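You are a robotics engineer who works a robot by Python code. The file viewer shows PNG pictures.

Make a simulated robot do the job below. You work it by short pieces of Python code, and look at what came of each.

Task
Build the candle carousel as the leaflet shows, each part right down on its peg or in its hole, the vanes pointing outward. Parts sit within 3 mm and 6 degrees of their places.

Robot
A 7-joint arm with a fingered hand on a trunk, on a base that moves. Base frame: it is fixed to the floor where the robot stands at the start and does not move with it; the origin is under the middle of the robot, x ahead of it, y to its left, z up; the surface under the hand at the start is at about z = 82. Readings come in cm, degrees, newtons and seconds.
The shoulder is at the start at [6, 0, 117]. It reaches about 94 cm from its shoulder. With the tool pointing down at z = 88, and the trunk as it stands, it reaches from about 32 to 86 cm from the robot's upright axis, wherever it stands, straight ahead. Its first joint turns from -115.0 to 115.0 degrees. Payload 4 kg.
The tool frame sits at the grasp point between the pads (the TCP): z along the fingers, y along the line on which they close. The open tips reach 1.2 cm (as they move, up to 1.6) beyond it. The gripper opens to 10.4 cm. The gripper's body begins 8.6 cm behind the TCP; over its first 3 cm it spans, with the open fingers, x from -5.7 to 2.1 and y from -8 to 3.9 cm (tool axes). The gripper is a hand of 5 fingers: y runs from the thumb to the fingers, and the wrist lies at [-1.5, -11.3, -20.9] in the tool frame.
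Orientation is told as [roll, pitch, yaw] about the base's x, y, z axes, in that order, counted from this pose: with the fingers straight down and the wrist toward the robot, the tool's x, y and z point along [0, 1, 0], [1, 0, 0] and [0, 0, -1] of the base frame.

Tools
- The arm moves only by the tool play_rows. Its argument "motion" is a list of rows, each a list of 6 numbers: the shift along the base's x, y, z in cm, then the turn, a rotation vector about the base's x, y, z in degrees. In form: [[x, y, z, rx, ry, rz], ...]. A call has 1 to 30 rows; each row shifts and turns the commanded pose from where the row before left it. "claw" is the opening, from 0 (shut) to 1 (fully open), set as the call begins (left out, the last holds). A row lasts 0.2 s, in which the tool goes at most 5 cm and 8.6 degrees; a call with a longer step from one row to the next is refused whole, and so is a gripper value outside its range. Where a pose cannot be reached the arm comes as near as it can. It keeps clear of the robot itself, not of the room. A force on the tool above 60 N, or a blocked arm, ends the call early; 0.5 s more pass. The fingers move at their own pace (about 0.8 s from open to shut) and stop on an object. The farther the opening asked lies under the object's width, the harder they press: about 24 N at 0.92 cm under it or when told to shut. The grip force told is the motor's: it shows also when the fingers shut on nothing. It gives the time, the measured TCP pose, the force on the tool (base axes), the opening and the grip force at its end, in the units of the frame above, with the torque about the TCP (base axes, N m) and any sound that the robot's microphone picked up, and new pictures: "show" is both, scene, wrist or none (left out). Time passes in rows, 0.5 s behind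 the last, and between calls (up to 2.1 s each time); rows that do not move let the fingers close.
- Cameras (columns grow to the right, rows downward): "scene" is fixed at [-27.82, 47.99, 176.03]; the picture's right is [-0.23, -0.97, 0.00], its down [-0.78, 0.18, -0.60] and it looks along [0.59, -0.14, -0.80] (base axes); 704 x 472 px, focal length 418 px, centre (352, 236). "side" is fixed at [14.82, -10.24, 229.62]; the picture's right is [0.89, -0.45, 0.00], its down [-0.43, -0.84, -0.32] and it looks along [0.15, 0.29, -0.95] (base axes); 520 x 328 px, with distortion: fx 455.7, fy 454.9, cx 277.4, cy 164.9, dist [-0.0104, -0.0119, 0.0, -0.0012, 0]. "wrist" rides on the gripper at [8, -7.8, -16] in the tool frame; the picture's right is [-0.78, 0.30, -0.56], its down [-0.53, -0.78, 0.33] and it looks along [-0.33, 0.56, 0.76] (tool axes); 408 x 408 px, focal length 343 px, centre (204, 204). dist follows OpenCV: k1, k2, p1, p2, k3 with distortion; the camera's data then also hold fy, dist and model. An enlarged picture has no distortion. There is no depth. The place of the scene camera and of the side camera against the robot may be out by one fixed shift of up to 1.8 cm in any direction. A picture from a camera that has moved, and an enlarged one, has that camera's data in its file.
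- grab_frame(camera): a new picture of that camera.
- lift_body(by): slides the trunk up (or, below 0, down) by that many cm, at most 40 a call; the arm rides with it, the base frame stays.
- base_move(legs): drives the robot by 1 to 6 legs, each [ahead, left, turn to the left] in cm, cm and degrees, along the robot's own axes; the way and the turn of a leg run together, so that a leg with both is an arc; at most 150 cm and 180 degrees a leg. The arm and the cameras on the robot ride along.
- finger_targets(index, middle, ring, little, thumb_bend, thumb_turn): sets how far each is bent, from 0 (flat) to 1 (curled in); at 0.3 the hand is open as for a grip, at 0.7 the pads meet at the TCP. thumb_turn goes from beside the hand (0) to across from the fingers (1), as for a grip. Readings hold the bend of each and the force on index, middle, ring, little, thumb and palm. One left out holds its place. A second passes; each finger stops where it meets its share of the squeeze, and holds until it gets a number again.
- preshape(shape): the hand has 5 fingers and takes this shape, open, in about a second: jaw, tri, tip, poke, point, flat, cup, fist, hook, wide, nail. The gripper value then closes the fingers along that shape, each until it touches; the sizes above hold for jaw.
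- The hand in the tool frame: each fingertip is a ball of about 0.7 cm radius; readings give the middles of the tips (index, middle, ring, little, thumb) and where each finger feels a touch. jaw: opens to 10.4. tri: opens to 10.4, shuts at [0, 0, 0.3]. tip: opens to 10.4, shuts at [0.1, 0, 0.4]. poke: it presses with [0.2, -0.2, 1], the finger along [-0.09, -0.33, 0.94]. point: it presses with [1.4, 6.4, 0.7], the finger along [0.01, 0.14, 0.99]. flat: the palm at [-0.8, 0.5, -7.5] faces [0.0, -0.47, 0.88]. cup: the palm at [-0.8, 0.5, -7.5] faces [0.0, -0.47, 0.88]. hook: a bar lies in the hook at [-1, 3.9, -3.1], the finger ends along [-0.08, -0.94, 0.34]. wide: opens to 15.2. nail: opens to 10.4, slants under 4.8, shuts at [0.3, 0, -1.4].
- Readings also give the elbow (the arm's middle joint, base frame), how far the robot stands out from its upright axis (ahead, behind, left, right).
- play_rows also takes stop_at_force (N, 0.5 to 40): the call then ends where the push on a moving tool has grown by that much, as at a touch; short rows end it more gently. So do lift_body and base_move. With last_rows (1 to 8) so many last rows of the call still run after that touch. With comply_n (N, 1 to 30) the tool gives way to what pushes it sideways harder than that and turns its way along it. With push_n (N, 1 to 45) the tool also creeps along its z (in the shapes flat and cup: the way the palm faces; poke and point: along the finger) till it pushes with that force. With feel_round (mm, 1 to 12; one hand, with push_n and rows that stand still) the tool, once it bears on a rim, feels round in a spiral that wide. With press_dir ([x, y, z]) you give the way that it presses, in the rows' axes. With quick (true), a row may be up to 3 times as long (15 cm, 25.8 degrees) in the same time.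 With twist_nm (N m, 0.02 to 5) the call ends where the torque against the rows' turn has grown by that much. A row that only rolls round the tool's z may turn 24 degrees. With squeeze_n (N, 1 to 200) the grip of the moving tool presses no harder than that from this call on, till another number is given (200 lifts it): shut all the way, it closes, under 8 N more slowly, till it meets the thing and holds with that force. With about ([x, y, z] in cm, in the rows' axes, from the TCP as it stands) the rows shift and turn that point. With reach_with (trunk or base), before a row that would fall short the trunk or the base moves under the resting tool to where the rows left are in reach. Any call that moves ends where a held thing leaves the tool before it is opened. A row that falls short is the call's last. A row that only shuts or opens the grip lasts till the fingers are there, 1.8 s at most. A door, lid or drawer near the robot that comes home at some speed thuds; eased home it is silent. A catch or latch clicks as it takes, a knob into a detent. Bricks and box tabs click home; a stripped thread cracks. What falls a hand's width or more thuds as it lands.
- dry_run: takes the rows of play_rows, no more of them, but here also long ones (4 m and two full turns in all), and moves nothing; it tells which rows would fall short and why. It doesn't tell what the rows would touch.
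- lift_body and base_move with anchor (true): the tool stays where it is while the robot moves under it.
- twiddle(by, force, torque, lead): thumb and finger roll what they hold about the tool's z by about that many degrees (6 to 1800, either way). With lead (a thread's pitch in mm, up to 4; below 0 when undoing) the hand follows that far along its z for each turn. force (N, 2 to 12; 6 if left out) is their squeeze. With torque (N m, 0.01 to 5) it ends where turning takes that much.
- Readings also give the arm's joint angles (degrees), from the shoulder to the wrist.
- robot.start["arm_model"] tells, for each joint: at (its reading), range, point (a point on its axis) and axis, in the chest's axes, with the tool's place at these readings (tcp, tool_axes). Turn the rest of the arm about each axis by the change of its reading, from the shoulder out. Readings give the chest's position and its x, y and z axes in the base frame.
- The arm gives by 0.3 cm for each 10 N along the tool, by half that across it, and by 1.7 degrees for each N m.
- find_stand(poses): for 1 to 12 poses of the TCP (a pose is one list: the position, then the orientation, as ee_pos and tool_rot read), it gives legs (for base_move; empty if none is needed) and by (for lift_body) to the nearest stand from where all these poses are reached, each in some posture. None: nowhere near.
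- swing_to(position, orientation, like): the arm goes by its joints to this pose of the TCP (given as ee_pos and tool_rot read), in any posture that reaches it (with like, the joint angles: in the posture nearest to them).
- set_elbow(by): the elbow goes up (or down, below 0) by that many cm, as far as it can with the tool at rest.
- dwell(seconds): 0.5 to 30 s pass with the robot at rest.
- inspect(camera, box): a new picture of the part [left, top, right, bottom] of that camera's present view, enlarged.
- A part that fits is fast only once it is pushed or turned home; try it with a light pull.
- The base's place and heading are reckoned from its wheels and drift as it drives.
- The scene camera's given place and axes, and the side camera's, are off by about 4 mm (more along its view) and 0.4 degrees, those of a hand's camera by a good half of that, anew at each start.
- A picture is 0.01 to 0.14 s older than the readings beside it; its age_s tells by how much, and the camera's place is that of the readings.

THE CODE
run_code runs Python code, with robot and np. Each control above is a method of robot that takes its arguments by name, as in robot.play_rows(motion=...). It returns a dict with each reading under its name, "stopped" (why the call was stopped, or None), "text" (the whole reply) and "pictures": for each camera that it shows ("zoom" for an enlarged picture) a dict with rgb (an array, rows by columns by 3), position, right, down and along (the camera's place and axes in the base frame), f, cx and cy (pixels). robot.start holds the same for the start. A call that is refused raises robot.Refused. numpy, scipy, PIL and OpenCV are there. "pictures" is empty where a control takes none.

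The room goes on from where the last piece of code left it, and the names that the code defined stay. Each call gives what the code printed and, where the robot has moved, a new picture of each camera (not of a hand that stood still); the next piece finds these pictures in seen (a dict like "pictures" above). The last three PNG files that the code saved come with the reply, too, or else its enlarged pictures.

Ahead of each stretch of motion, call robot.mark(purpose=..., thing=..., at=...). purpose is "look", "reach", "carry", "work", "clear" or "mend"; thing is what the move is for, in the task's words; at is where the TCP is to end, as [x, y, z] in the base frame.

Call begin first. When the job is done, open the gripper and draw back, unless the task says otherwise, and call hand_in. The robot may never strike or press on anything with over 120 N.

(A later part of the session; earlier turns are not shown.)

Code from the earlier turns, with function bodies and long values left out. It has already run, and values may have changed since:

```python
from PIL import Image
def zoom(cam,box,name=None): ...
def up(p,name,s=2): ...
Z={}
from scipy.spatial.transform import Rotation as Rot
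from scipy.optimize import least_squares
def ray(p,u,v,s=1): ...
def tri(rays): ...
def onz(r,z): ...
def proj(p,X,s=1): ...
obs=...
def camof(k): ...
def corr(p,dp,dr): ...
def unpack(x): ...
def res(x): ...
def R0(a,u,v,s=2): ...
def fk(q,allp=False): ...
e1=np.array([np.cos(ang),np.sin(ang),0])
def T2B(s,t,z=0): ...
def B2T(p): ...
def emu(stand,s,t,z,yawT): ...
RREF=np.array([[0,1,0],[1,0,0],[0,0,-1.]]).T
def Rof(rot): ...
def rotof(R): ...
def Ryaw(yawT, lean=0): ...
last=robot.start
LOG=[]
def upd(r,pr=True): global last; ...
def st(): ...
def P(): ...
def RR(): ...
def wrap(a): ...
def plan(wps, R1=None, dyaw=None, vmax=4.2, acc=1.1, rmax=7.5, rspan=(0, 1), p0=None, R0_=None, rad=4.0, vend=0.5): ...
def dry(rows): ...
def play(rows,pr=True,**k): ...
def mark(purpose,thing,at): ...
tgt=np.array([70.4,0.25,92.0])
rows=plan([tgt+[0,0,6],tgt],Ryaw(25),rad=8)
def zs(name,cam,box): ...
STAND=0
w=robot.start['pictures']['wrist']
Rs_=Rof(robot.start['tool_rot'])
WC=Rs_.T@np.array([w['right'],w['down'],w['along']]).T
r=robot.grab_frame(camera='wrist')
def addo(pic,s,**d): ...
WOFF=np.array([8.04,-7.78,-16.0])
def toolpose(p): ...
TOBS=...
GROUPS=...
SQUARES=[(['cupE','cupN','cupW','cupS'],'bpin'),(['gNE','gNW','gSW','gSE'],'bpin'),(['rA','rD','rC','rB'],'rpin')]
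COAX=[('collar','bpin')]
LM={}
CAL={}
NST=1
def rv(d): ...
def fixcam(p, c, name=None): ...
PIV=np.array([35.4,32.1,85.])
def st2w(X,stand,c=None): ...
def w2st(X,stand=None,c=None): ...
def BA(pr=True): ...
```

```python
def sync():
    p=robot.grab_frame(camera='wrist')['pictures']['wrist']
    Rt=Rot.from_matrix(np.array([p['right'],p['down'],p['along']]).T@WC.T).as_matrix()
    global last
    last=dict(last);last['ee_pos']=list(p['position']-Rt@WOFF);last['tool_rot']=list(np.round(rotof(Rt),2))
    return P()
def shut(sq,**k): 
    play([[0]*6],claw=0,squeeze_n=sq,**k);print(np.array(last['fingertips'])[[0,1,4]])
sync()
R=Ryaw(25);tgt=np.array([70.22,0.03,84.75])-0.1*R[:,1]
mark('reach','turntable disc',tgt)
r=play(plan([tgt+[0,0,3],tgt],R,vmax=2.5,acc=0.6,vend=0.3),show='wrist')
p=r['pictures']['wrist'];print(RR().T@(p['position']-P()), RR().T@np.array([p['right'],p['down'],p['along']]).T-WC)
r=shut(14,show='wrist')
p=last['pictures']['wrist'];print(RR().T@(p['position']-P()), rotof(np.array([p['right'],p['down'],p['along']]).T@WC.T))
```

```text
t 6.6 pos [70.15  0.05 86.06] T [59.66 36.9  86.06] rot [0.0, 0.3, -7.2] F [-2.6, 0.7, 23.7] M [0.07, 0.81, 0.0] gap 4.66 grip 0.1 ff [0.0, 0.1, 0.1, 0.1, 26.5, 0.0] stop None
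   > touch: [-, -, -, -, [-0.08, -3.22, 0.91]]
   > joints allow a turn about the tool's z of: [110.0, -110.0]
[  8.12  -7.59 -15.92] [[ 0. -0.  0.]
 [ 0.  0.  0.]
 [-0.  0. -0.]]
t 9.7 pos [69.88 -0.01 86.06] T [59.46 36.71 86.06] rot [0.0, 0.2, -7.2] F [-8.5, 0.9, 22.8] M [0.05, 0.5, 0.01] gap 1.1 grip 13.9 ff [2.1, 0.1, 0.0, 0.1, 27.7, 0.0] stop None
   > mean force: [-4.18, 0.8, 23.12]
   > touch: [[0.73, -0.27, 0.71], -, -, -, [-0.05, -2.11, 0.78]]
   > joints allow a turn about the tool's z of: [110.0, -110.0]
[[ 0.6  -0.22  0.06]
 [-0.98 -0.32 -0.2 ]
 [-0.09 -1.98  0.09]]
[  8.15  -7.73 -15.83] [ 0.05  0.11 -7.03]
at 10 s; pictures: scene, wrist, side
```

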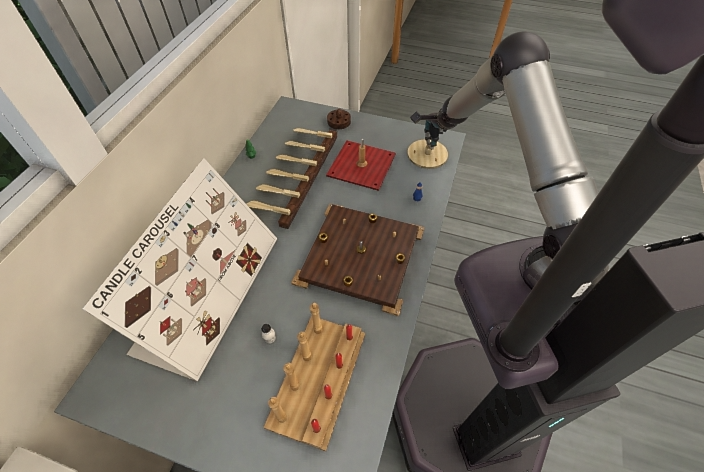

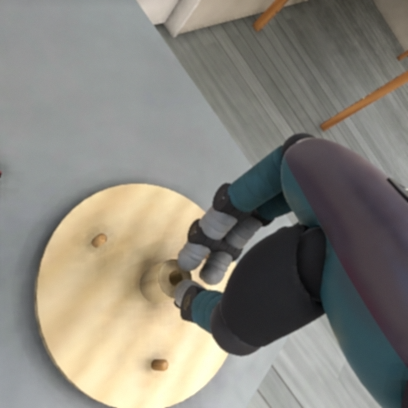

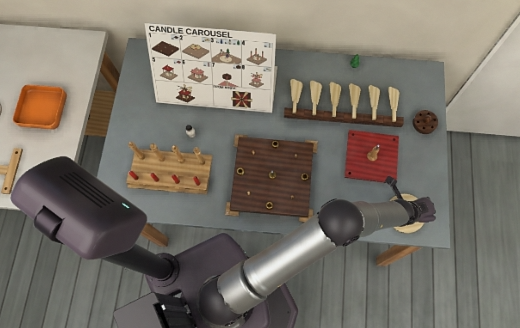

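```python
up(zs('w2','wrist',[20,160,268,408]),'a',3)
up(zs('sc_h2','scene',[385,100,490,180]),'b',2)
up(zs('si_h2','side',[375,180,455,240]),'c',2)
for l in LOG[-3:]: print(l['text'],'\n')
```

```text
time_s: 4.8
ee_pos: [70.3, -0.04, 92.06]
tool_rot: [-0.1, 0.3, -6.5]
wrist_force: [0.2, 0.5, -0.3]
moment: [-0.02, -0.01, 0.01]
finger_gap: 4.36
grasp_force: 0.1
shape: tri
bend: [0.53, 0.53, 0.95, 0.96, 0.53, 1.0]
finger forces: [0.0, 0.0, 0.1, 0.0, 0.0, 0.0]
fingertips: [[0.86, 2.93, 0.33], [-0.92, 2.87, 0.42], [-2.46, -0.8, -5.61], [-3.57, -0.94, -6.22], [0.01, -2.99, 0.34]]
joint angles: [-0.3, 53.2, -0.8, 81.9, -22.8, 8.9, 28.1]
elbow: [33.87, 0.23, 137.97]
joints allow a turn about the tool's z of: [110.0, -110.0]
trunk travel left (down, up): [-75.0, 24.0]
robot x, y, heading: [0.0, 0.04, 0.1]
stands out: [76.6, 27.6, 27.6, 27.6]
chest position: [0.28, 0.05, 116.99]
chest axes: [[1.0, 0.0, -0.002], [0.0, 1.0, -0.0006], [0.002, 0.0006, 1.0]] 

time_s: 6.6
ee_pos: [70.15, 0.05, 86.06]
tool_rot: [0.0, 0.3, -7.2]
wrist_force: [-2.6, 0.7, 23.7]
moment: [0.07, 0.81, 0.0]
finger_gap: 4.66
grasp_force: 0.1
shape: tri
bend: [0.53, 0.53, 0.95, 0.96, 0.5, 1.0]
finger forces: [0.0, 0.1, 0.1, 0.1, 26.5, 0.0]
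fingertips: [[0.86, 2.93, 0.33], [-0.92, 2.87, 0.42], [-2.46, -0.8, -5.61], [-3.57, -0.94, -6.22], [-0.08, -3.15, 0.32]]
touch: [-, -, -, -, [-0.08, -3.22, 0.91]]
joint angles: [-3.0, 61.1, -4.8, 79.5, -21.5, 3.4, 30.2]
elbow: [36.38, 1.56, 134.06]
joints allow a turn about the tool's z of: [110.0, -110.0]
trunk travel left (down, up): [-75.0, 24.0]
robot x, y, heading: [-0.01, 0.04, 0.1]
stands out: [76.5, 27.6, 27.6, 27.6]
chest position: [-0.08, 0.1, 116.98]
chest axes: [[1.0, 0.0, 0.0003], [0.0, 1.0, -0.0008], [-0.0003, 0.0008, 1.0]] 

time_s: 9.7
ee_pos: [69.88, -0.01, 86.06]
tool_rot: [0.0, 0.2, -7.2]
wrist_force: [-8.5, 0.9, 22.8]
mean force: [-4.18, 0.8, 23.12]
moment: [0.05, 0.5, 0.01]
finger_gap: 1.1
grasp_force: 13.9
shape: tri
bend: [0.73, 0.74, 1.0, 1.0, 0.58, 1.0]
finger forces: [2.1, 0.1, 0.0, 0.1, 27.7, 0.0]
fingertips: [[0.6, -0.22, 0.06], [-0.98, -0.32, -0.2], [-2.56, -0.6, -6.43], [-3.73, -0.61, -7.04], [-0.09, -1.98, 0.09]]
touch: [[0.73, -0.27, 0.71], -, -, -, [-0.05, -2.11, 0.78]]
joint angles: [-3.3, 61.1, -5.3, 80.0, -21.4, 2.8, 30.4]
elbow: [36.74, 1.88, 133.97]
joints allow a turn about the tool's z of: [110.0, -110.0]
trunk travel left (down, up): [-75.0, 24.0]
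robot x, y, heading: [0.0, 0.04, 0.1]
stands out: [74.2, 27.6, 27.6, 27.6]
chest position: [-0.13, 0.1, 116.96]
chest axes: [[1.0, 0.0, 0.0009], [0.0, 1.0, -0.0008], [-0.0009, 0.0008, 1.0]]
at 10 s; pictures: a.png, b.png, c.png
```

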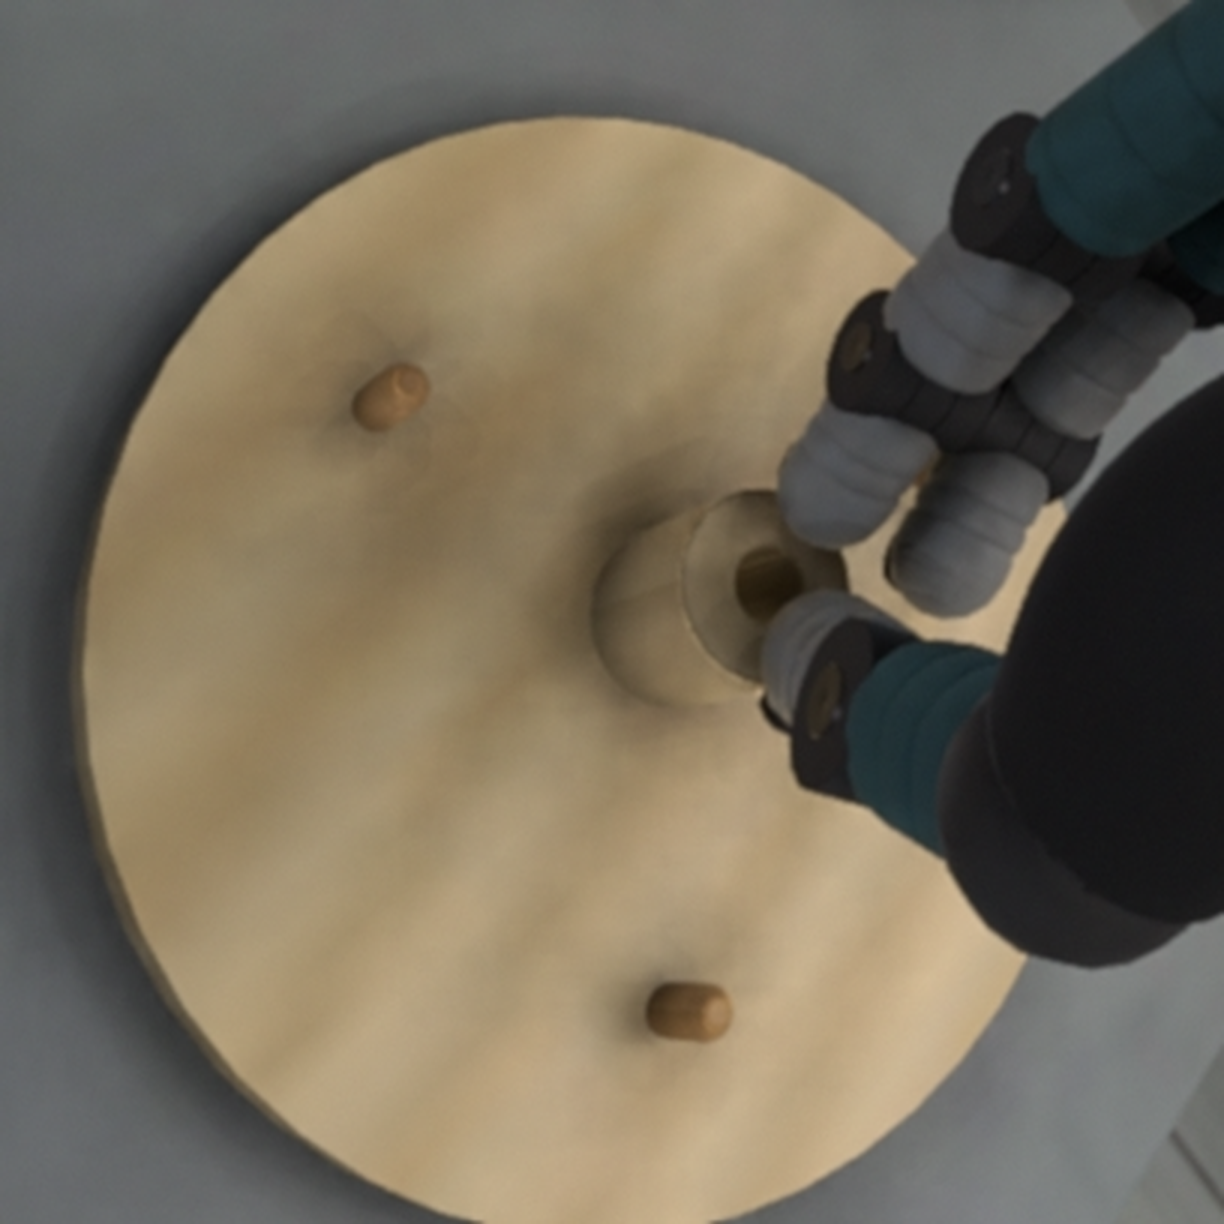

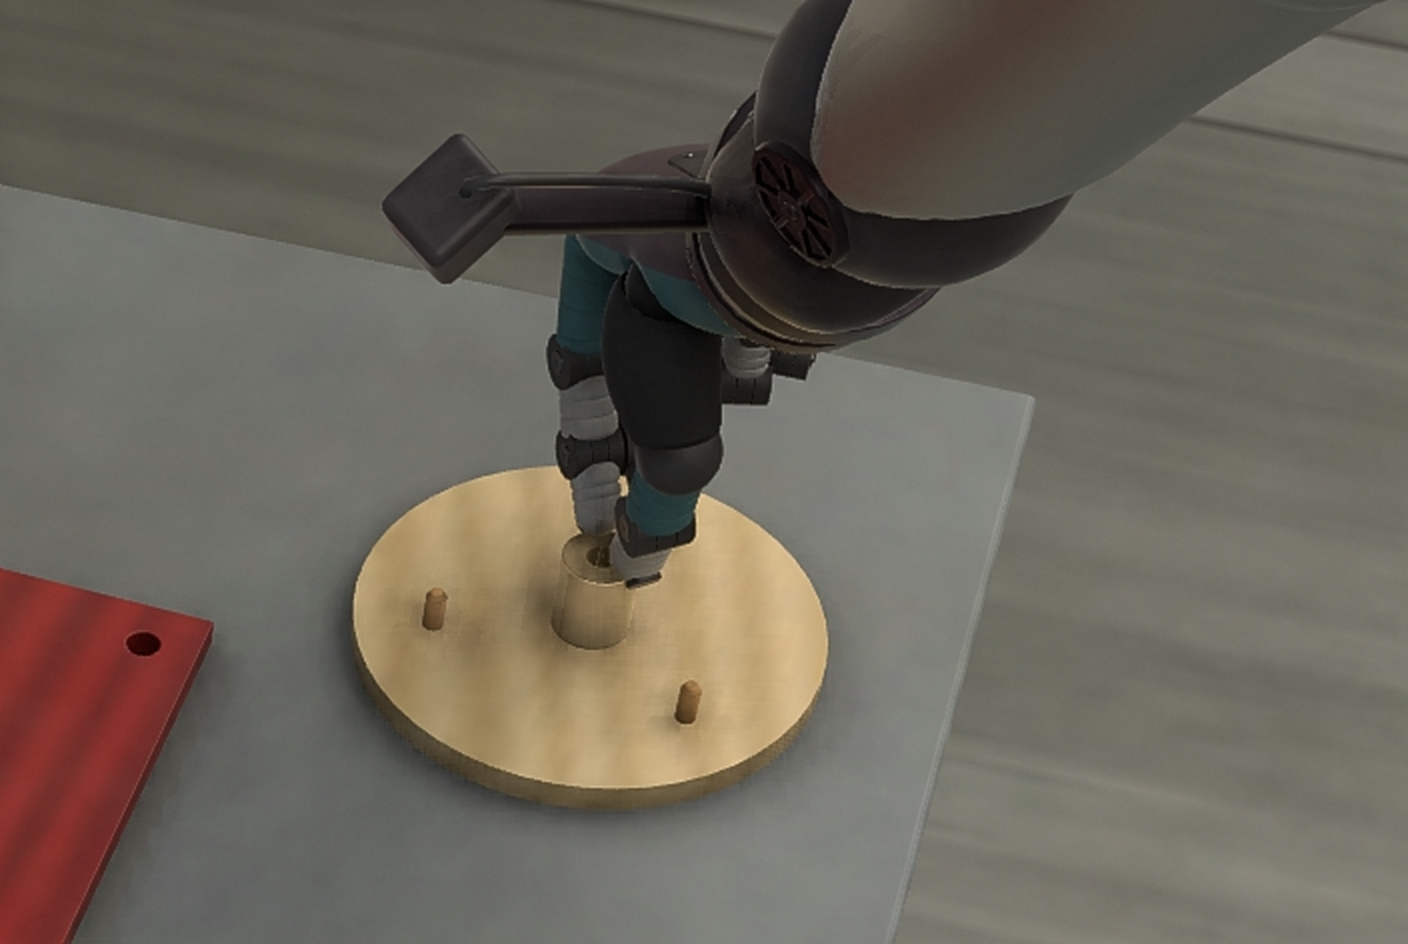

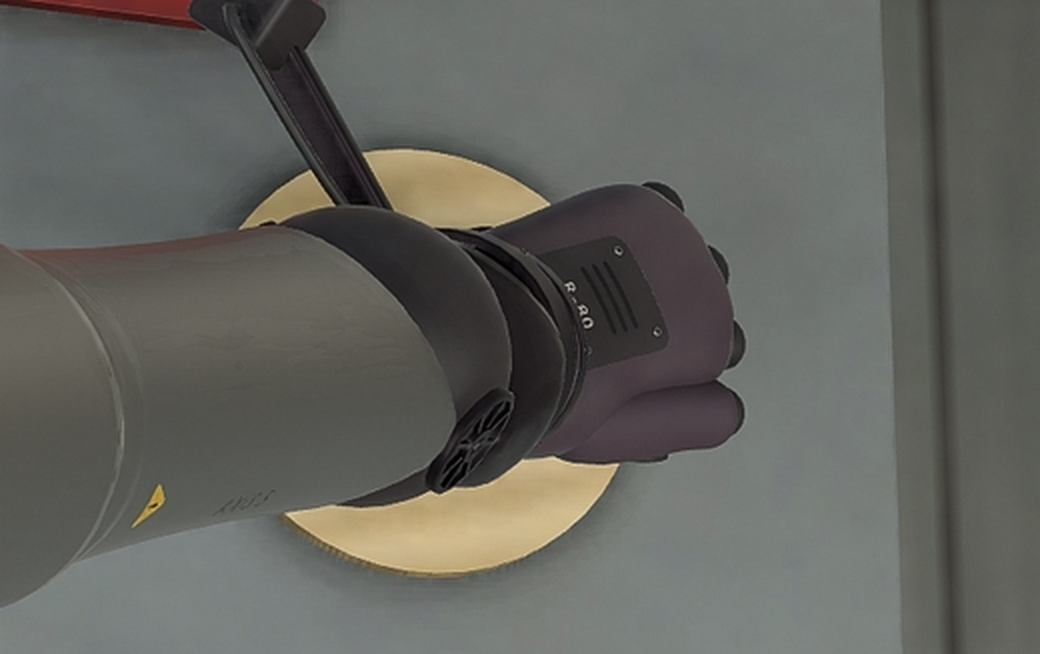

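```python
def cam(a): return fixcam(Z[a],CAL,Z[a].get('pose_id',a))
def RY(a,u,v,s):
    o,d=ray(cam(a),u,v,s);o2=w2st(o);return o2,w2st(o+d)-o2
print(tri([RY('w2',770,584,3),RY('sc_h2',601,557,2)]),tri([RY('w2',408,381,3),RY('sc_h2',436,593,2)]),tri([RY('w2',713,1012,3),RY('sc_h2',691,686,2)]))
print(np.array(plan([tgt+[0,0,3],tgt],R,vmax=2.5,acc=0.6,vend=0.3,p0=[70.4,0.21,91.99])))
mark('mend','turntable disc',[70.1,0.04,87.6])
play([[0,0,0.7,0,0,0],[0,0,1.1,0,0,0],[0,0,1.0,0,0,0]])
up(zs('w3','wrist',[20,160,268,408]),'a',3)
up(zs('sc_h3','scene',[385,100,490,180]),'b',2)
print(sync(),last['tool_rot'])
```

```text
(array([68.86,  0.92, 85.17]), [np.float64(0.02200881534307915), np.float64(0.0220088153430706)]) (array([69.88,  5.2 , 83.87]), [np.float64(0.004813415071329707), np.float64(0.004813415071327663)]) (array([64.65, -0.33, 83.9 ]), [np.float64(0.007508550194384669), np.float64(0.007508550194384044)])
[[-0.05 -0.03 -0.75 -0.   -0.01  0.04]
 [-0.09 -0.05 -1.3  -0.   -0.03  0.09]
 [-0.1  -0.06 -1.84 -0.01 -0.06  0.15]
 [-0.05 -0.03 -1.67 -0.01 -0.05  0.13]
 [-0.   -0.   -1.12 -0.   -0.03  0.07]
 [ 0.    0.   -0.56 -0.   -0.01  0.03]]
t 10.9 pos [70.03  0.01 87.67] T [59.58 36.81 87.67] rot [-0.2, -0.3, -7.1] F [0.1, 0.3, 1.2] M [0.01, 0.0, -0.02] gap 0.96 grip 14.0 ff [0.0, 0.0, 0.0, 0.0, 0.0, 0.0] stop None
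   > joints allow a turn about the tool's z of: [110.0, -110.0]
[70.16  0.09 87.57] [np.float64(-0.14), np.float64(-0.21), np.float64(-7.03)]
at 11 s; pictures: scene, wrist, side, a.png, b.png
```

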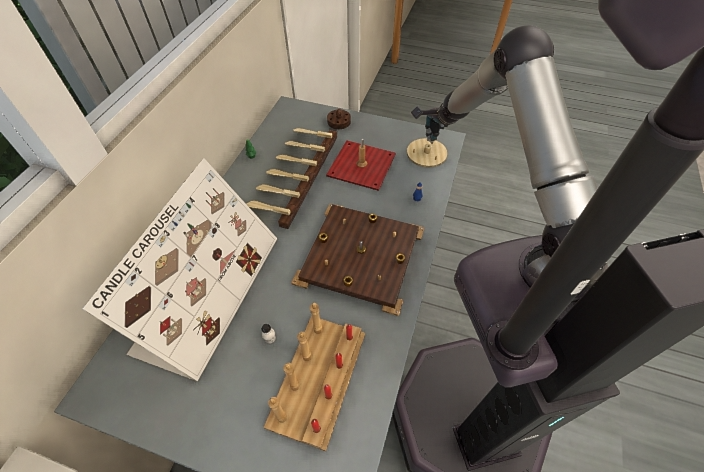

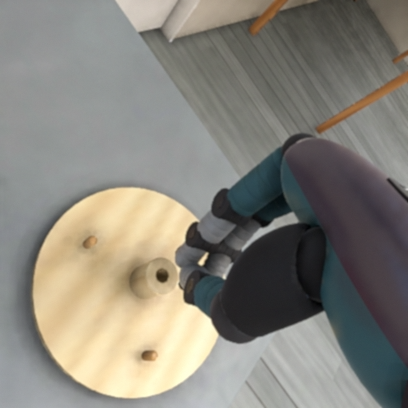

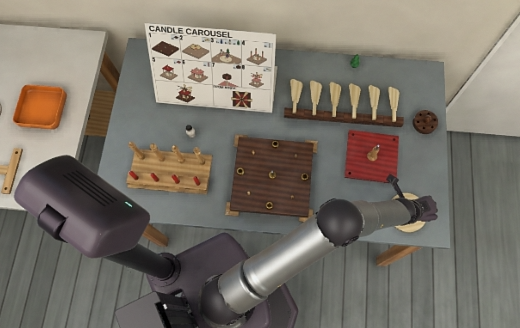

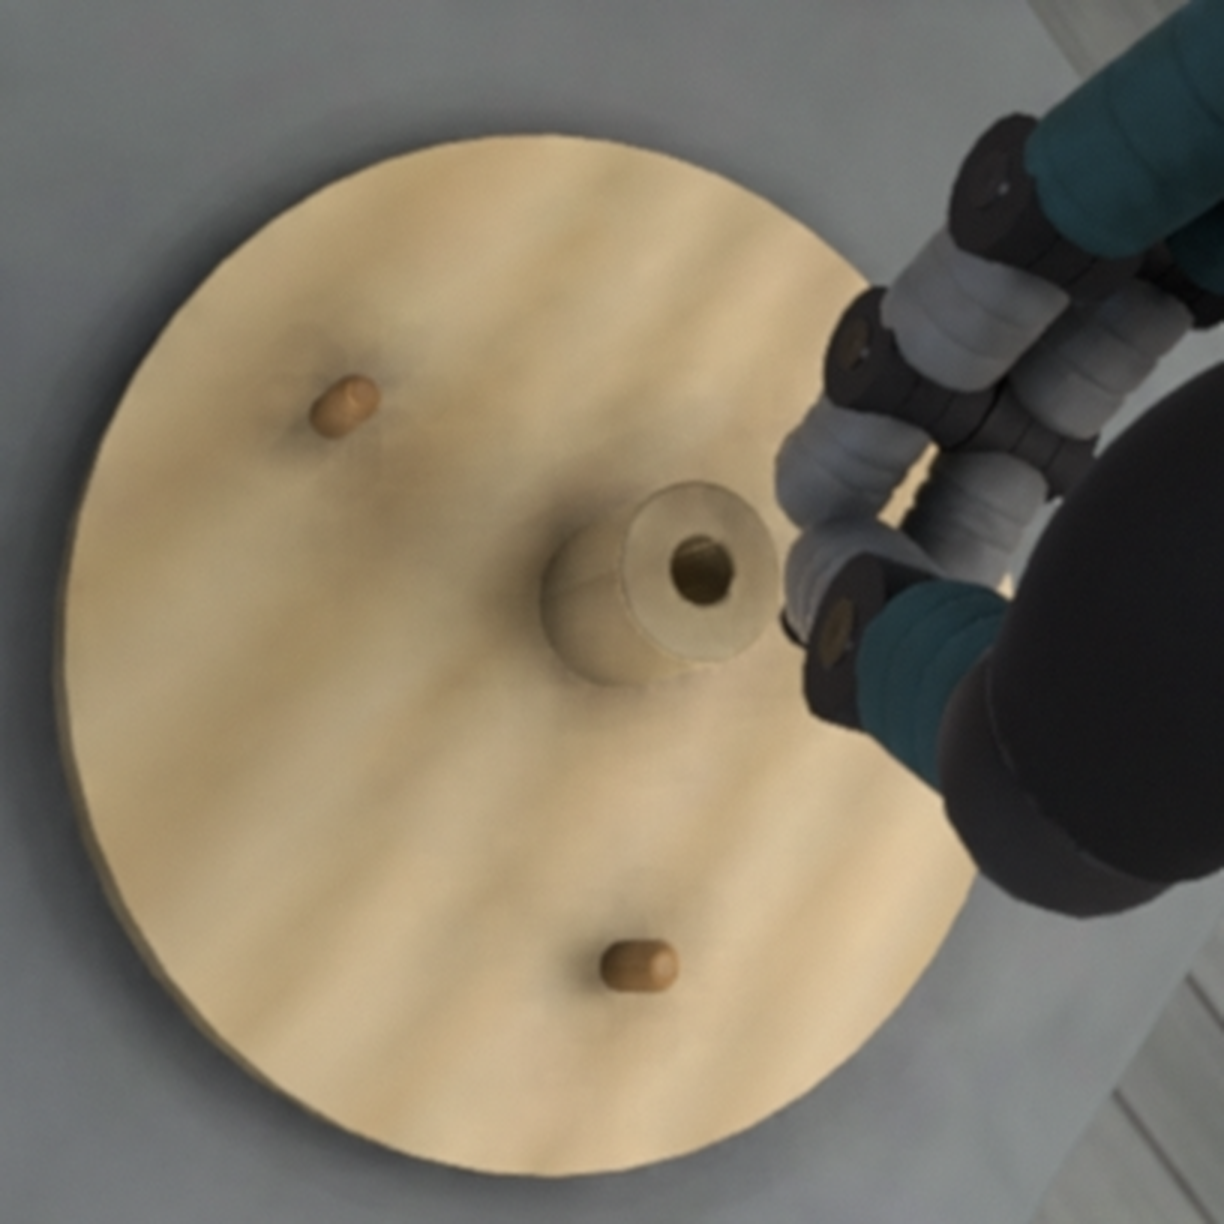

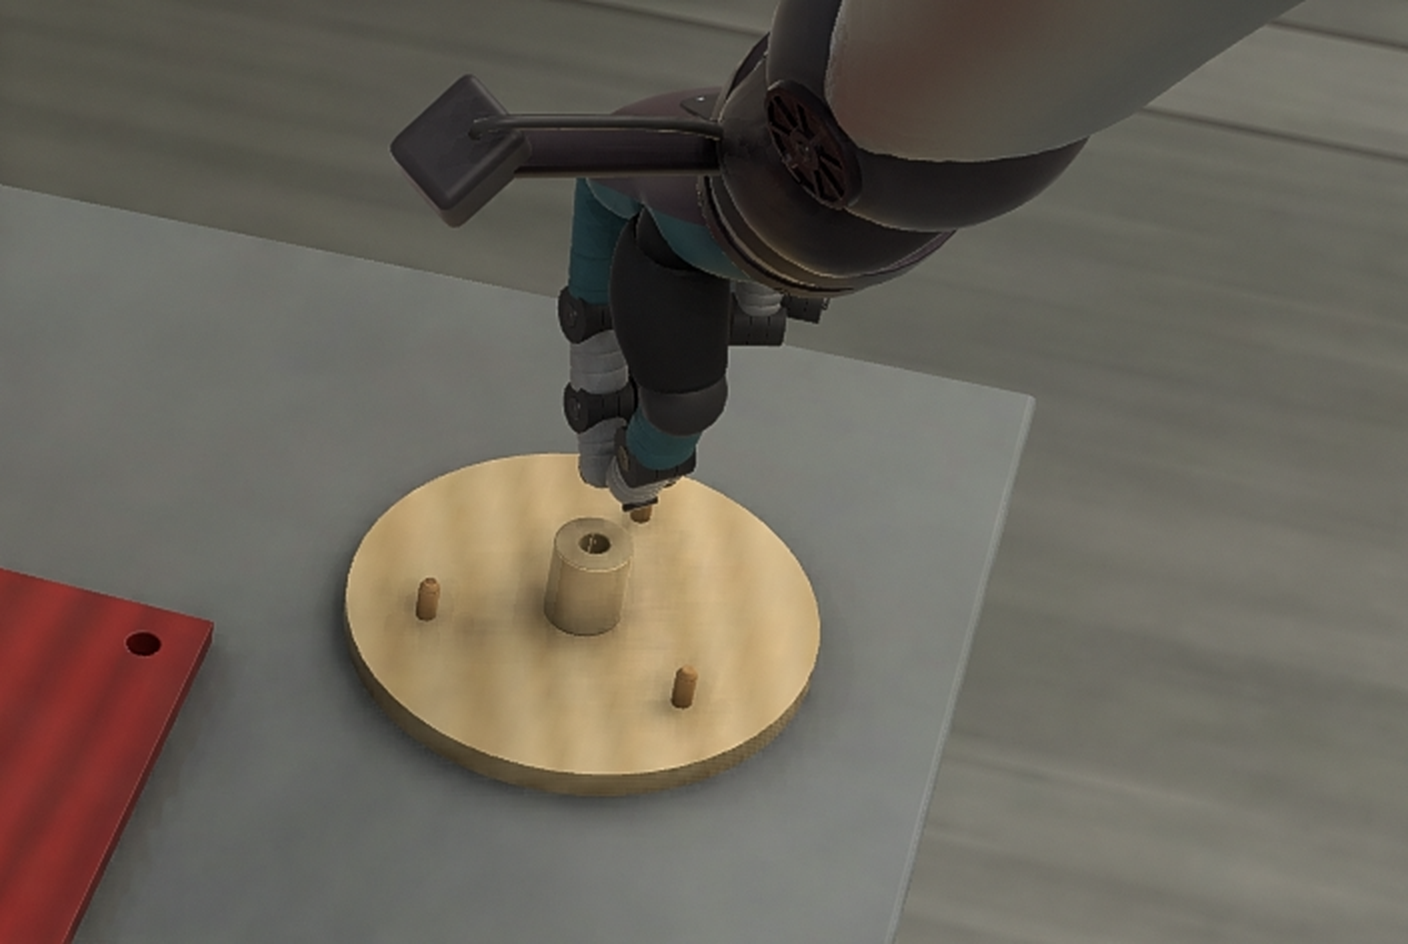

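```python
X,e=tri([RY('w3',702,570,3),RY('sc_h3',594,543,2)]);print(X,e,onz(RY('w3',702,570,3),85.18))
pa=tri([RY('w3',358,393,3),RY('sc_h3',430,582,2)])[0];pc=tri([RY('w3',660,965,3),RY('sc_h3',687,670,2)])[0]
for q in(pa,pc): d=B2T(q-X);print(q,np.hypot(*d[:2]),np.degrees(np.arctan2(d[1],d[0])))
R=Ryaw(25);tgt=np.array([X[0],X[1],84.75])-0.1*R[:,1]
mark('mend','turntable disc',tgt)
play(plan([tgt+[0,0,2.3],tgt],R,vmax=0.7,acc=0.3,vend=0.3,rad=1),claw=0.45,stop_at_force=4)
print(np.array(last['fingertips']))
up(zs('w4','wrist',[80,160,288,368]),'a',2)
```

```text
[69.47  0.94 85.13] [np.float64(0.01576141093705918), np.float64(0.015761410937057452)] [69.46  0.98 85.18]
[70.27  5.29 83.95] 4.419896668728642 111.28433384069609
[65.31 -0.45 83.86] 4.384030374770764 -129.84098641325792
t 13.2 pos [69.13  0.67 84.78] T [58.46 36.9  84.78] rot [0.4, 0.0, -6.6] F [0.7, 1.1, -0.2] M [-0.01, -0.02, 0.03] gap 4.58 grip 0.1 ff [0.0, 0.0, 0.1, 0.0, 0.0, 0.1] stop None
   > joints allow a turn about the tool's z of: [110.0, -110.0]
[[ 0.89  3.08  0.38]
 [-0.8   2.96  0.42]
 [-2.55 -0.66 -5.42]
 [-3.58 -0.86 -6.2 ]
 [ 0.04 -3.12  0.28]]
at 13 s; pictures: scene, wrist, side, a.png
```

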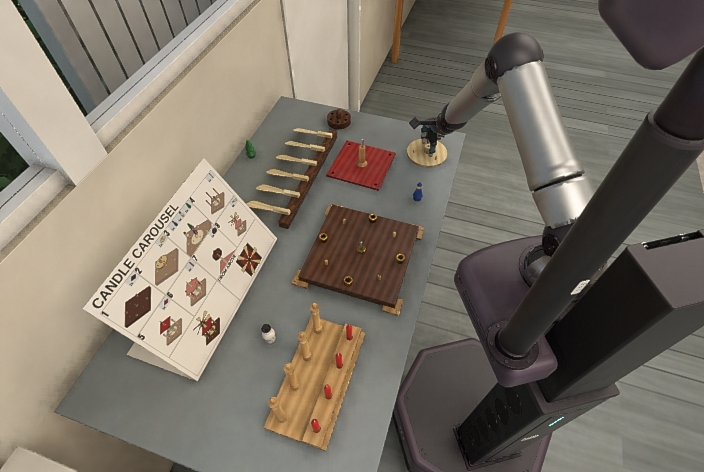

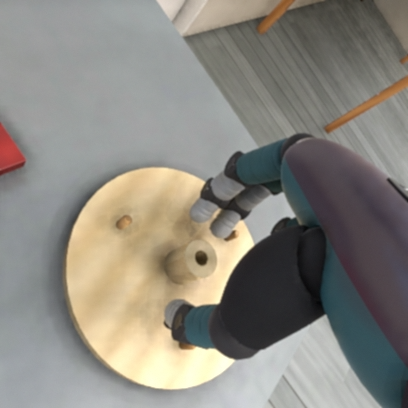

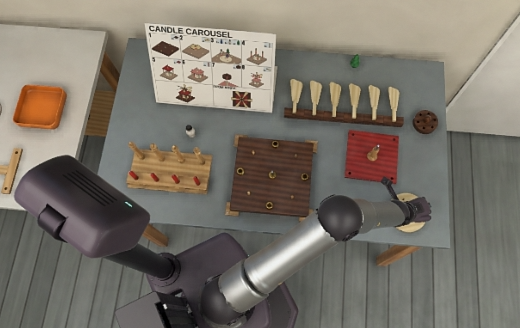

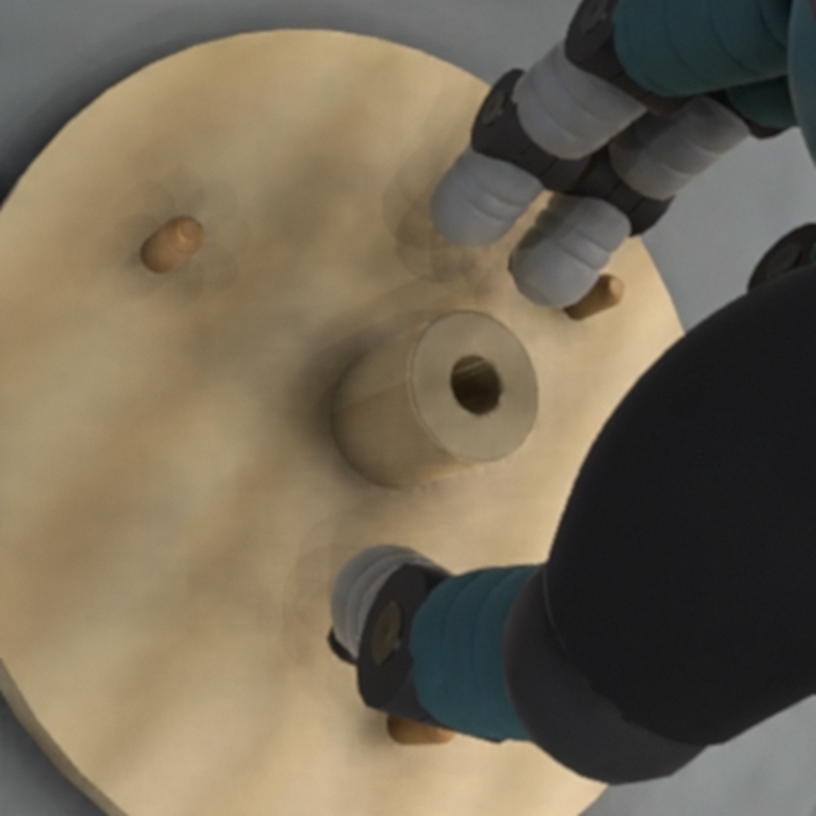

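```python
print(tgt,sync(),np.array(last['tool_rot']))
X=onz(RY('w4',476,385,2),85.15);print(X,RR().T@(X-P()))
```

```text
[69.37  0.95 84.75] [69.25  0.84 84.8 ] [ 0.36 -0.24 -6.59]
[69.37  0.94 85.15] [ 0.11  0.1  -0.35]
at 13 s; pictures: none, as the robot has not moved
```

```python
mark('reach','turntable disc',P())
shut(14)
assert 1.5<last['finger_gap']<2.6 and abs(last['wrist_force'][2])<6
p=sync();R=Ryaw(123.7);tgt=np.array([*LM['bpin'][:2],92.3])-0.1*R[:,1]
rows=plan([p+[0,0,12],tgt+[0,0,4.5],tgt],R,rad=7,vmax=3.6,acc=0.8,vend=0.3,rspan=(0.08,0.9))
dry(rows)
mark('carry','turntable disc',tgt-[0,0,4.7])
play(rows);print(last['joint angles'],np.array(last['fingertips'])[[0,1,4]])
print(tgt,sync(),np.array(last['tool_rot']))
up(zs('w5','wrist',[0,0,408,408]),'a',3)
up(zs('sc_h5','scene',[295,190,430,310]),'b',2)
```

```text
t 15.0 pos [69.13  0.67 84.78] T [58.46 36.9  84.78] rot [0.4, 0.0, -6.6] F [-0.7, 0.2, 0.0] M [0.02, -0.03, 0.0] gap 1.37 grip 8.3 ff [2.8, 3.4, 0.0, 0.2, 6.0, 0.0] stop None
   > mean force: [0.18, -0.16, 0.03]
   > touch: [[0.74, 0.9, 0.36], [-0.46, 0.67, 0.38], -, -, [0.21, -1.11, 0.34]]
   > joints allow a turn about the tool's z of: [110.0, -110.0]
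[[ 0.91  1.35  0.41]
 [-0.96  0.96  0.36]
 [ 0.1  -1.72  0.33]]
Traceback (most recent call last):
  File "code18", line 4, in <module>
    assert 1.5<last['finger_gap']<2.6 and abs(last['wrist_force'][2])<6
           ^^^^^^^^^^^^^^^^^^^^^^^^^^^^^^^^^^^^^^^^^^^^^^^^^^^^^^^^^^^^
AssertionError
at 15 s; pictures: scene, wrist, side
```

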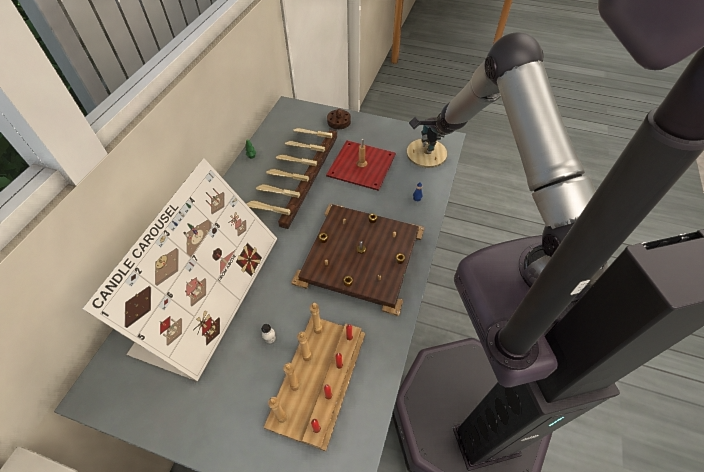

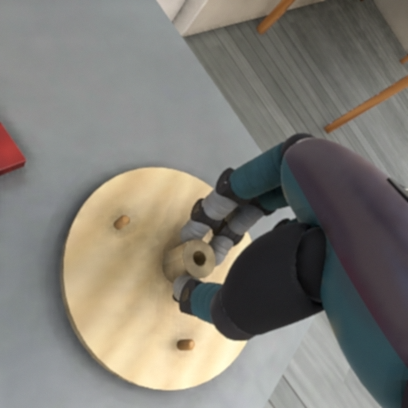

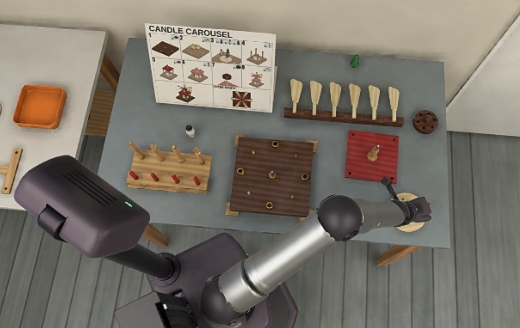

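```python
def touches():
    t=last.get('touch');
    return t
def circ(pts):
    pts=np.array(pts)[:,:2];A=np.c_[2*pts,np.ones(len(pts))];s=np.linalg.lstsq(A,(pts**2).sum(1),rcond=None)[0];return s[:2],np.sqrt(s[2]+s[0]**2+s[1]**2)
print(repr(last.get('touch')),circ([[0.74, 0.9, 0.36], [-0.46, 0.67, 0.38],[0.21, -1.11, 0.34]]))
p=sync();R=Ryaw(123.7);tgt=np.array([*LM['bpin'][:2],92.3])-R@np.array([0.28,-0.03,0])
rows=plan([p+[0,0,12],tgt+[0,0,4.5],tgt],R,rad=7,vmax=3.6,acc=0.8,vend=0.3,rspan=(0.08,0.9))
dry(rows)
mark('carry','turntable disc',tgt-[0,0,4.7])
play(rows);print(last['joint angles'],np.array(last['fingertips'])[[0,1,4]])
print(tgt,sync(),np.array(last['tool_rot']))
up(zs('w5','wrist',[0,0,408,408]),'a',3)
up(zs('sc_h5','scene',[295,190,430,310]),'b',2)
```

```text
[[0.74, 0.9, 0.36], [-0.46, 0.67, 0.38], None, None, [0.21, -1.11, 0.34]] (array([ 0.3 , -0.06]), np.float64(1.05466689455779))
dry 21 every row is in reach
fingertips at the last pose, as now bent (base frame): [[34.4, 33.4, 91.9], [36.2, 33.0, 91.9], [37.9, 31.4, 98.0], [39.0, 31.4, 98.7], [35.3, 30.3, 92.0]]
t 19.8 pos [35.25 31.94 92.36] T [13.21 45.7  92.36] rot [0.0, 0.1, 91.8] F [-0.8, -0.6, -0.6] M [-0.02, 0.03, -0.01] gap 1.36 grip 13.8 ff [6.8, 6.4, 0.0, 0.0, 11.6, 0.0] stop None
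   > touch: [[0.8, 0.98, 0.48], [-0.38, 0.73, 0.43], -, -, [0.1, -1.15, 0.28]]
   > joints allow a turn about the tool's z of: [80.0, -180.0]
[11.1, 56.4, 56.1, 115.3, -47.5, 13.0, -24.2] [[ 0.91  1.35  0.41]
 [-0.8   0.96  0.35]
 [ 0.01 -1.57  0.32]]
[35.38 32.05 92.3 ] [35.37 32.13 92.19] [ 0.07  0.26 91.99]
at 20 s; pictures: scene, wrist, side, a.png, b.png
```

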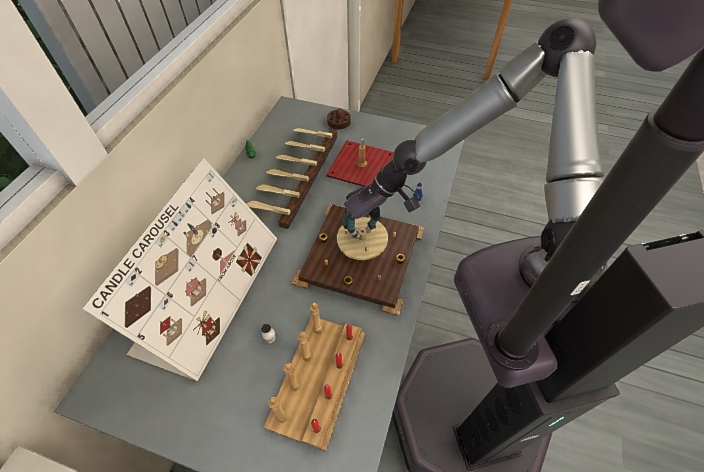

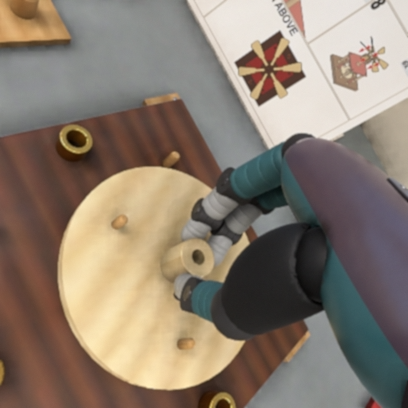

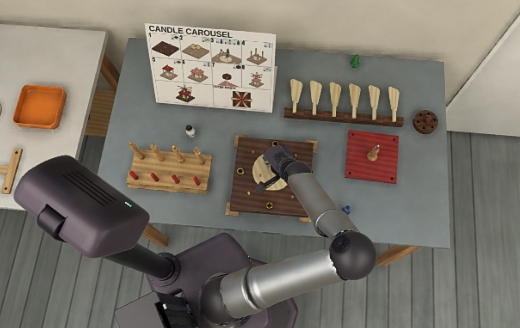

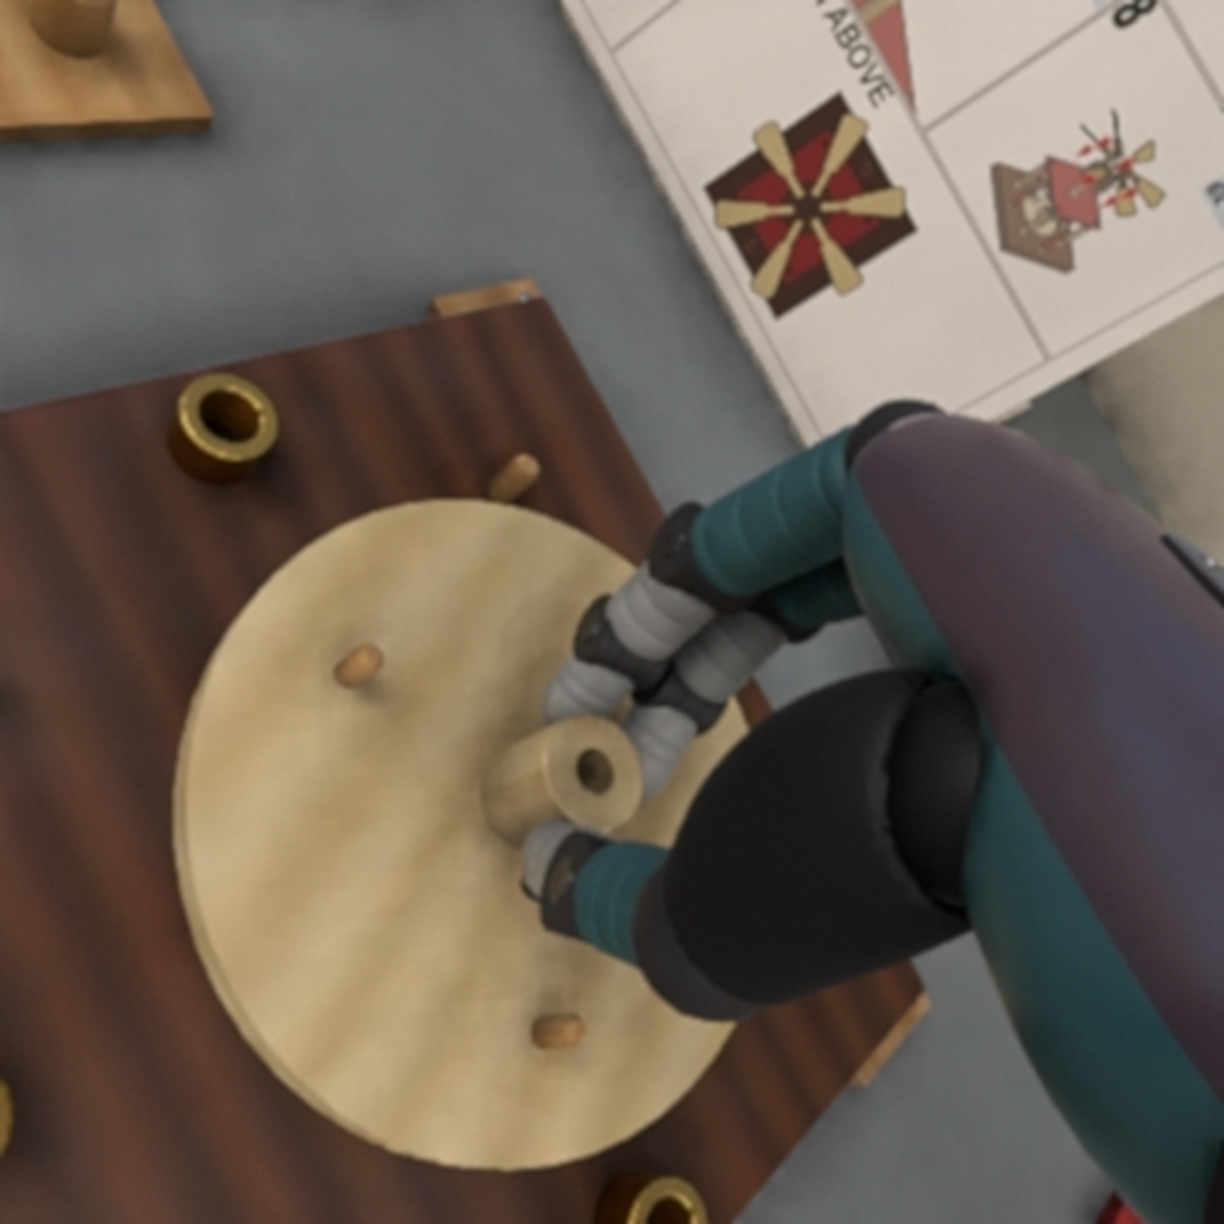

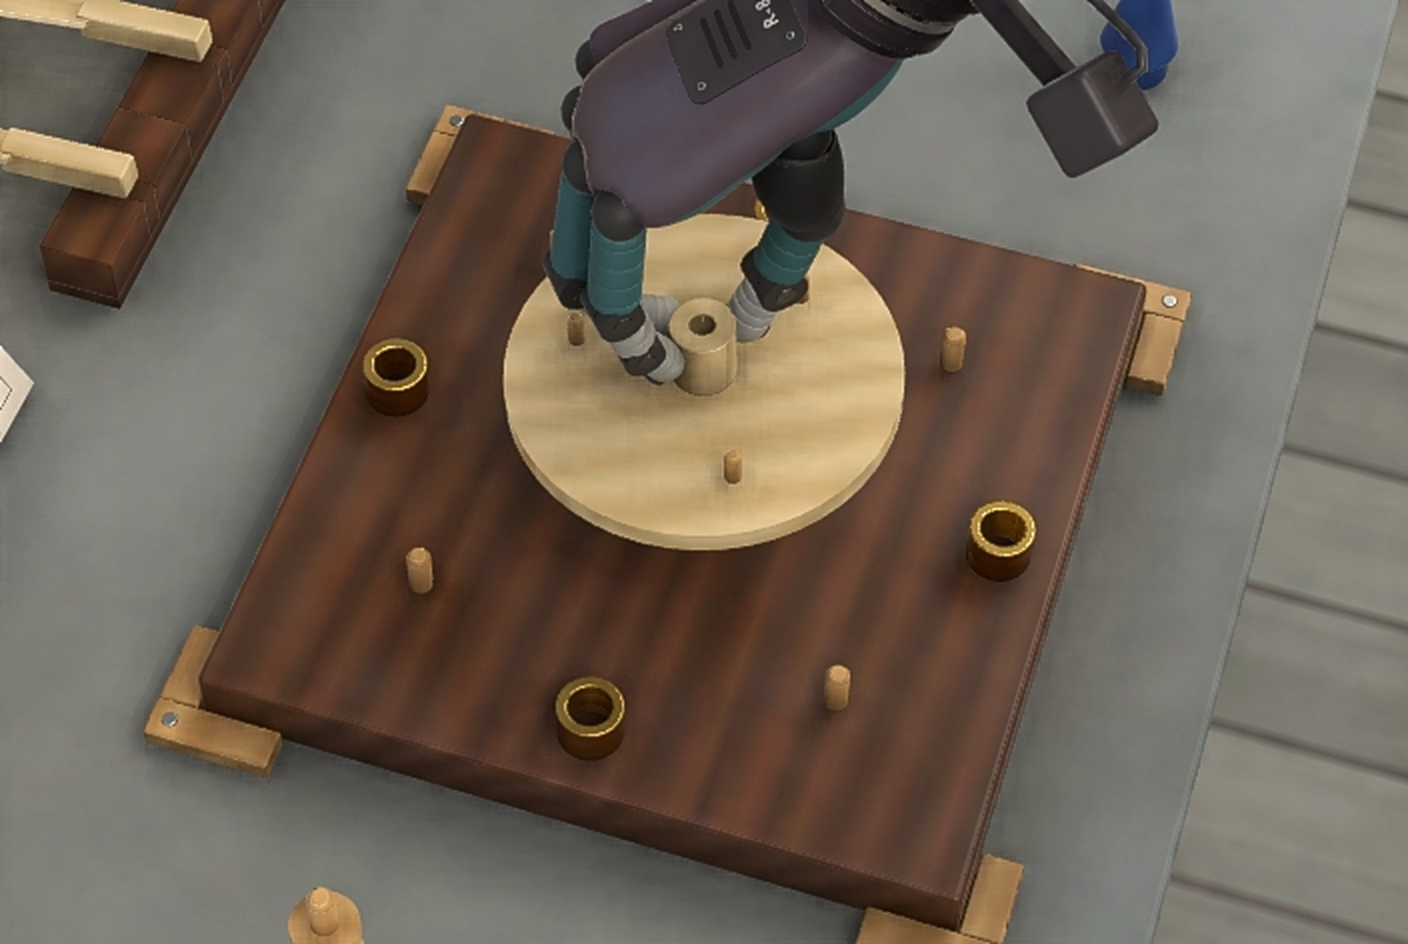

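```python
from scipy.ndimage import map_coordinates,gaussian_filter
from PIL import ImageDraw
addo('w5',3,cupW=(226,418),gNW=(526,466),cupE=(667,1215))
addo('sc_h5',2,cupN=(395,363),cupS=(1002,526),cupW=(590,705),gNW=(418,555),gSE=(954,334),gSW=(838,673),scrNW=(170,719),scrSE=(1169,300),scrNE=(457,121))
addo('w2',3,dh2=(770,584),da2=(408,381),dc2=(713,1012));addo('sc_h2',2,dh2=(601,557),da2=(436,593),dc2=(691,686))
addo('w3',3,dh3=(702,570),da3=(358,393),dc3=(660,965));addo('sc_h3',2,dh3=(594,543),da3=(430,582),dc3=(687,670))
addo('w4',2,dh3=(476,385),da3=(188,232))
addo('w5',3,dh5=(594,770),da5=(369,659),dc5=(570,1030));addo('sc_h5',2,dh5=(702,323),da5=(733,454))
del obs['dc5']
BA()
for k in('bpin','dh5','da5','dh3','da3','cupW'):print(k,LM[k])
def pj(a,X,s=1): return proj(cam(a),st2w(X,STAND),s)
def circle(c,n,r,a0=0,a1=360,N=72):
    n=np.array(n,float)/np.linalg.norm(n);u=e1-n*(e1@n);u/=np.linalg.norm(u);v=np.cross(n,u);t=np.radians(np.linspace(a0,a1,N))
    return np.array(c)+r*(np.outer(np.cos(t),u)+np.outer(np.sin(t),v))
def show(a,name,s=2,curves=(),pts=(),box=None):
    im=Image.fromarray(Z[a]['rgb']);im=im.resize((im.width*s,im.height*s),Image.LANCZOS);d=ImageDraw.Draw(im)
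    for c in curves:
        for u,v in pj(a,c,s): d.ellipse([u-1.5,v-1.5,u+.5,v+.5],fill=(0,255,255))
    for X in pts:
        u,v=pj(a,X,s)-.5;d.line([u-7,v,u+7,v],fill=(255,0,255));d.line([u,v-7,u,v+7],fill=(255,0,255))
    if box: im=im.crop(box)
    if name: im.save(name+'.png')
    return im
# rim of the disc's top face, picked by hand
rim={'sc_h5':(2,[(503,375),(905,378),(704,536),(600,513),(820,506),(720,212)]),'w5':(3,[(450,498),(187,810),(500,1168),(300,545),(250,1007),(620,1138)]),
     }
rim3={'sc_h3':(2,[(347,605),(820,627),(600,774),(560,454)]),'w3':(3,[(540,134),(63,655),(545,1177)])}
def rimres(rim,c,n,r):
    out=[]
    for a,(s,l) in rim.items():
        for u,v in l:
            o,d=RY(a,u,v,s);X=o+d*((c-o)@n)/(d@n);out.append(np.linalg.norm(X-c)-r)
    return out
f=least_squares(lambda x:rimres(rim3,LM['dh3']-[0,0,x[0]],np.array([0,0,1.]),x[1]),[2.4,6.2]);print('boss height, radius',f.x,f.fun);bh,dr=f.x
def rr(x):
    n=np.array([x[3],x[4],1]);n/=np.linalg.norm(n);c=x[:3]
    return np.concatenate([rimres(rim,c,n,dr),c+n*bh-LM['dh5'],[(LM['da5']-c)@n-(bh-1.3)]])
f=least_squares(rr,[35,32,90,0,0]);print(f.x,np.degrees(f.x[3:]),f.fun)
n=np.array([*f.x[3:],1]);dbot=f.x[:3]-0.8*n;print('bottom hole',dbot,'pin',LM['bpin'])
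show('w5','a',3,[circle(f.x[:3],n,dr)]+[circle(LM[k],[0,0,1],1.1) for k in('cupW','cupE','cupS')],[LM['dh5']]);
show('sc_h5','b',2,[circle(f.x[:3],n,dr)],[LM['dh5']]);
```

```text
cost 25.51679445590915 {'sh': array([0.34, 0.77, 0.93]), 'scene': array([ 0.03,  0.29, -0.05,  0.33,  0.1 , -0.16]), 'side': array([-0.  , -0.21,  0.13, -0.11, -0.12,  0.02]), 'w': array([ 0.1 , -0.49, -0.21,  0.11,  0.  ,  0.11]), 'st': array([], shape=(0, 4), dtype=float64)}
 pose w0 [-0.    0.   -0.   -0.03  0.02  0.05]
 pose w1 [-0.    0.01 -0.    0.03 -0.   -0.01]
 pose w2 [-0.    0.02 -0.01  0.02  0.01  0.01]
 pose w3 [-0.03 -0.02 -0.01 -0.02  0.04 -0.02]
 pose w4 [ 0.03  0.02  0.    0.02 -0.03  0.03]
 pose w5 [ 0.   -0.04  0.02 -0.04  0.01 -0.09]
  sc_top rms 0.17 {}
  si_top rms 0.23 {}
  w0 rms 0.30 {}
  w1 rms 0.25 {}
  sc_h1 rms 0.25 {}
  si_van rms 0.22 {}
  sc_base rms 0.30 {}
  si_base rms 0.29 {}
  si_base2 rms 0.31 {}
  sc_h5 rms 0.21 {}
  w5 rms 0.66 {'cupE': array([-0.51,  1.83])}
  sc_rack rms 0.28 {}
  si_rack rms 0.31 {}
  w2 rms 0.17 {}
  sc_h2 rms 0.27 {}
  w3 rms 0.11 {}
  sc_h3 rms 0.10 {}
  w4 rms 0.10 {}
  tool rms 0.39 {}
bpin [34.87 32.28 88.21]
dh5 [35.02 32.02 92.58]
da5 [30.6  32.07 91.3 ]
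dh3 [69.24  1.08 85.32]
da3 [70.08  5.43 84.1 ]
cupW [25.7  37.95 86.09]
boss height, radius [2.41 6.61] [-0.03 -0.01 -0.01 -0.02  0.02  0.02  0.02]
[34.95 31.94 90.21  0.    0.03] [0.16 1.91] [ 0.01  0.    0.01 -0.01  0.04  0.01  0.06 -0.01  0.08  0.11 -0.06  0.06 -0.07  0.    0.04 -0.03]
bottom hole [34.94 31.91 89.41] pin [34.87 32.28 88.21]
at 20 s; pictures: a.png, b.png
```

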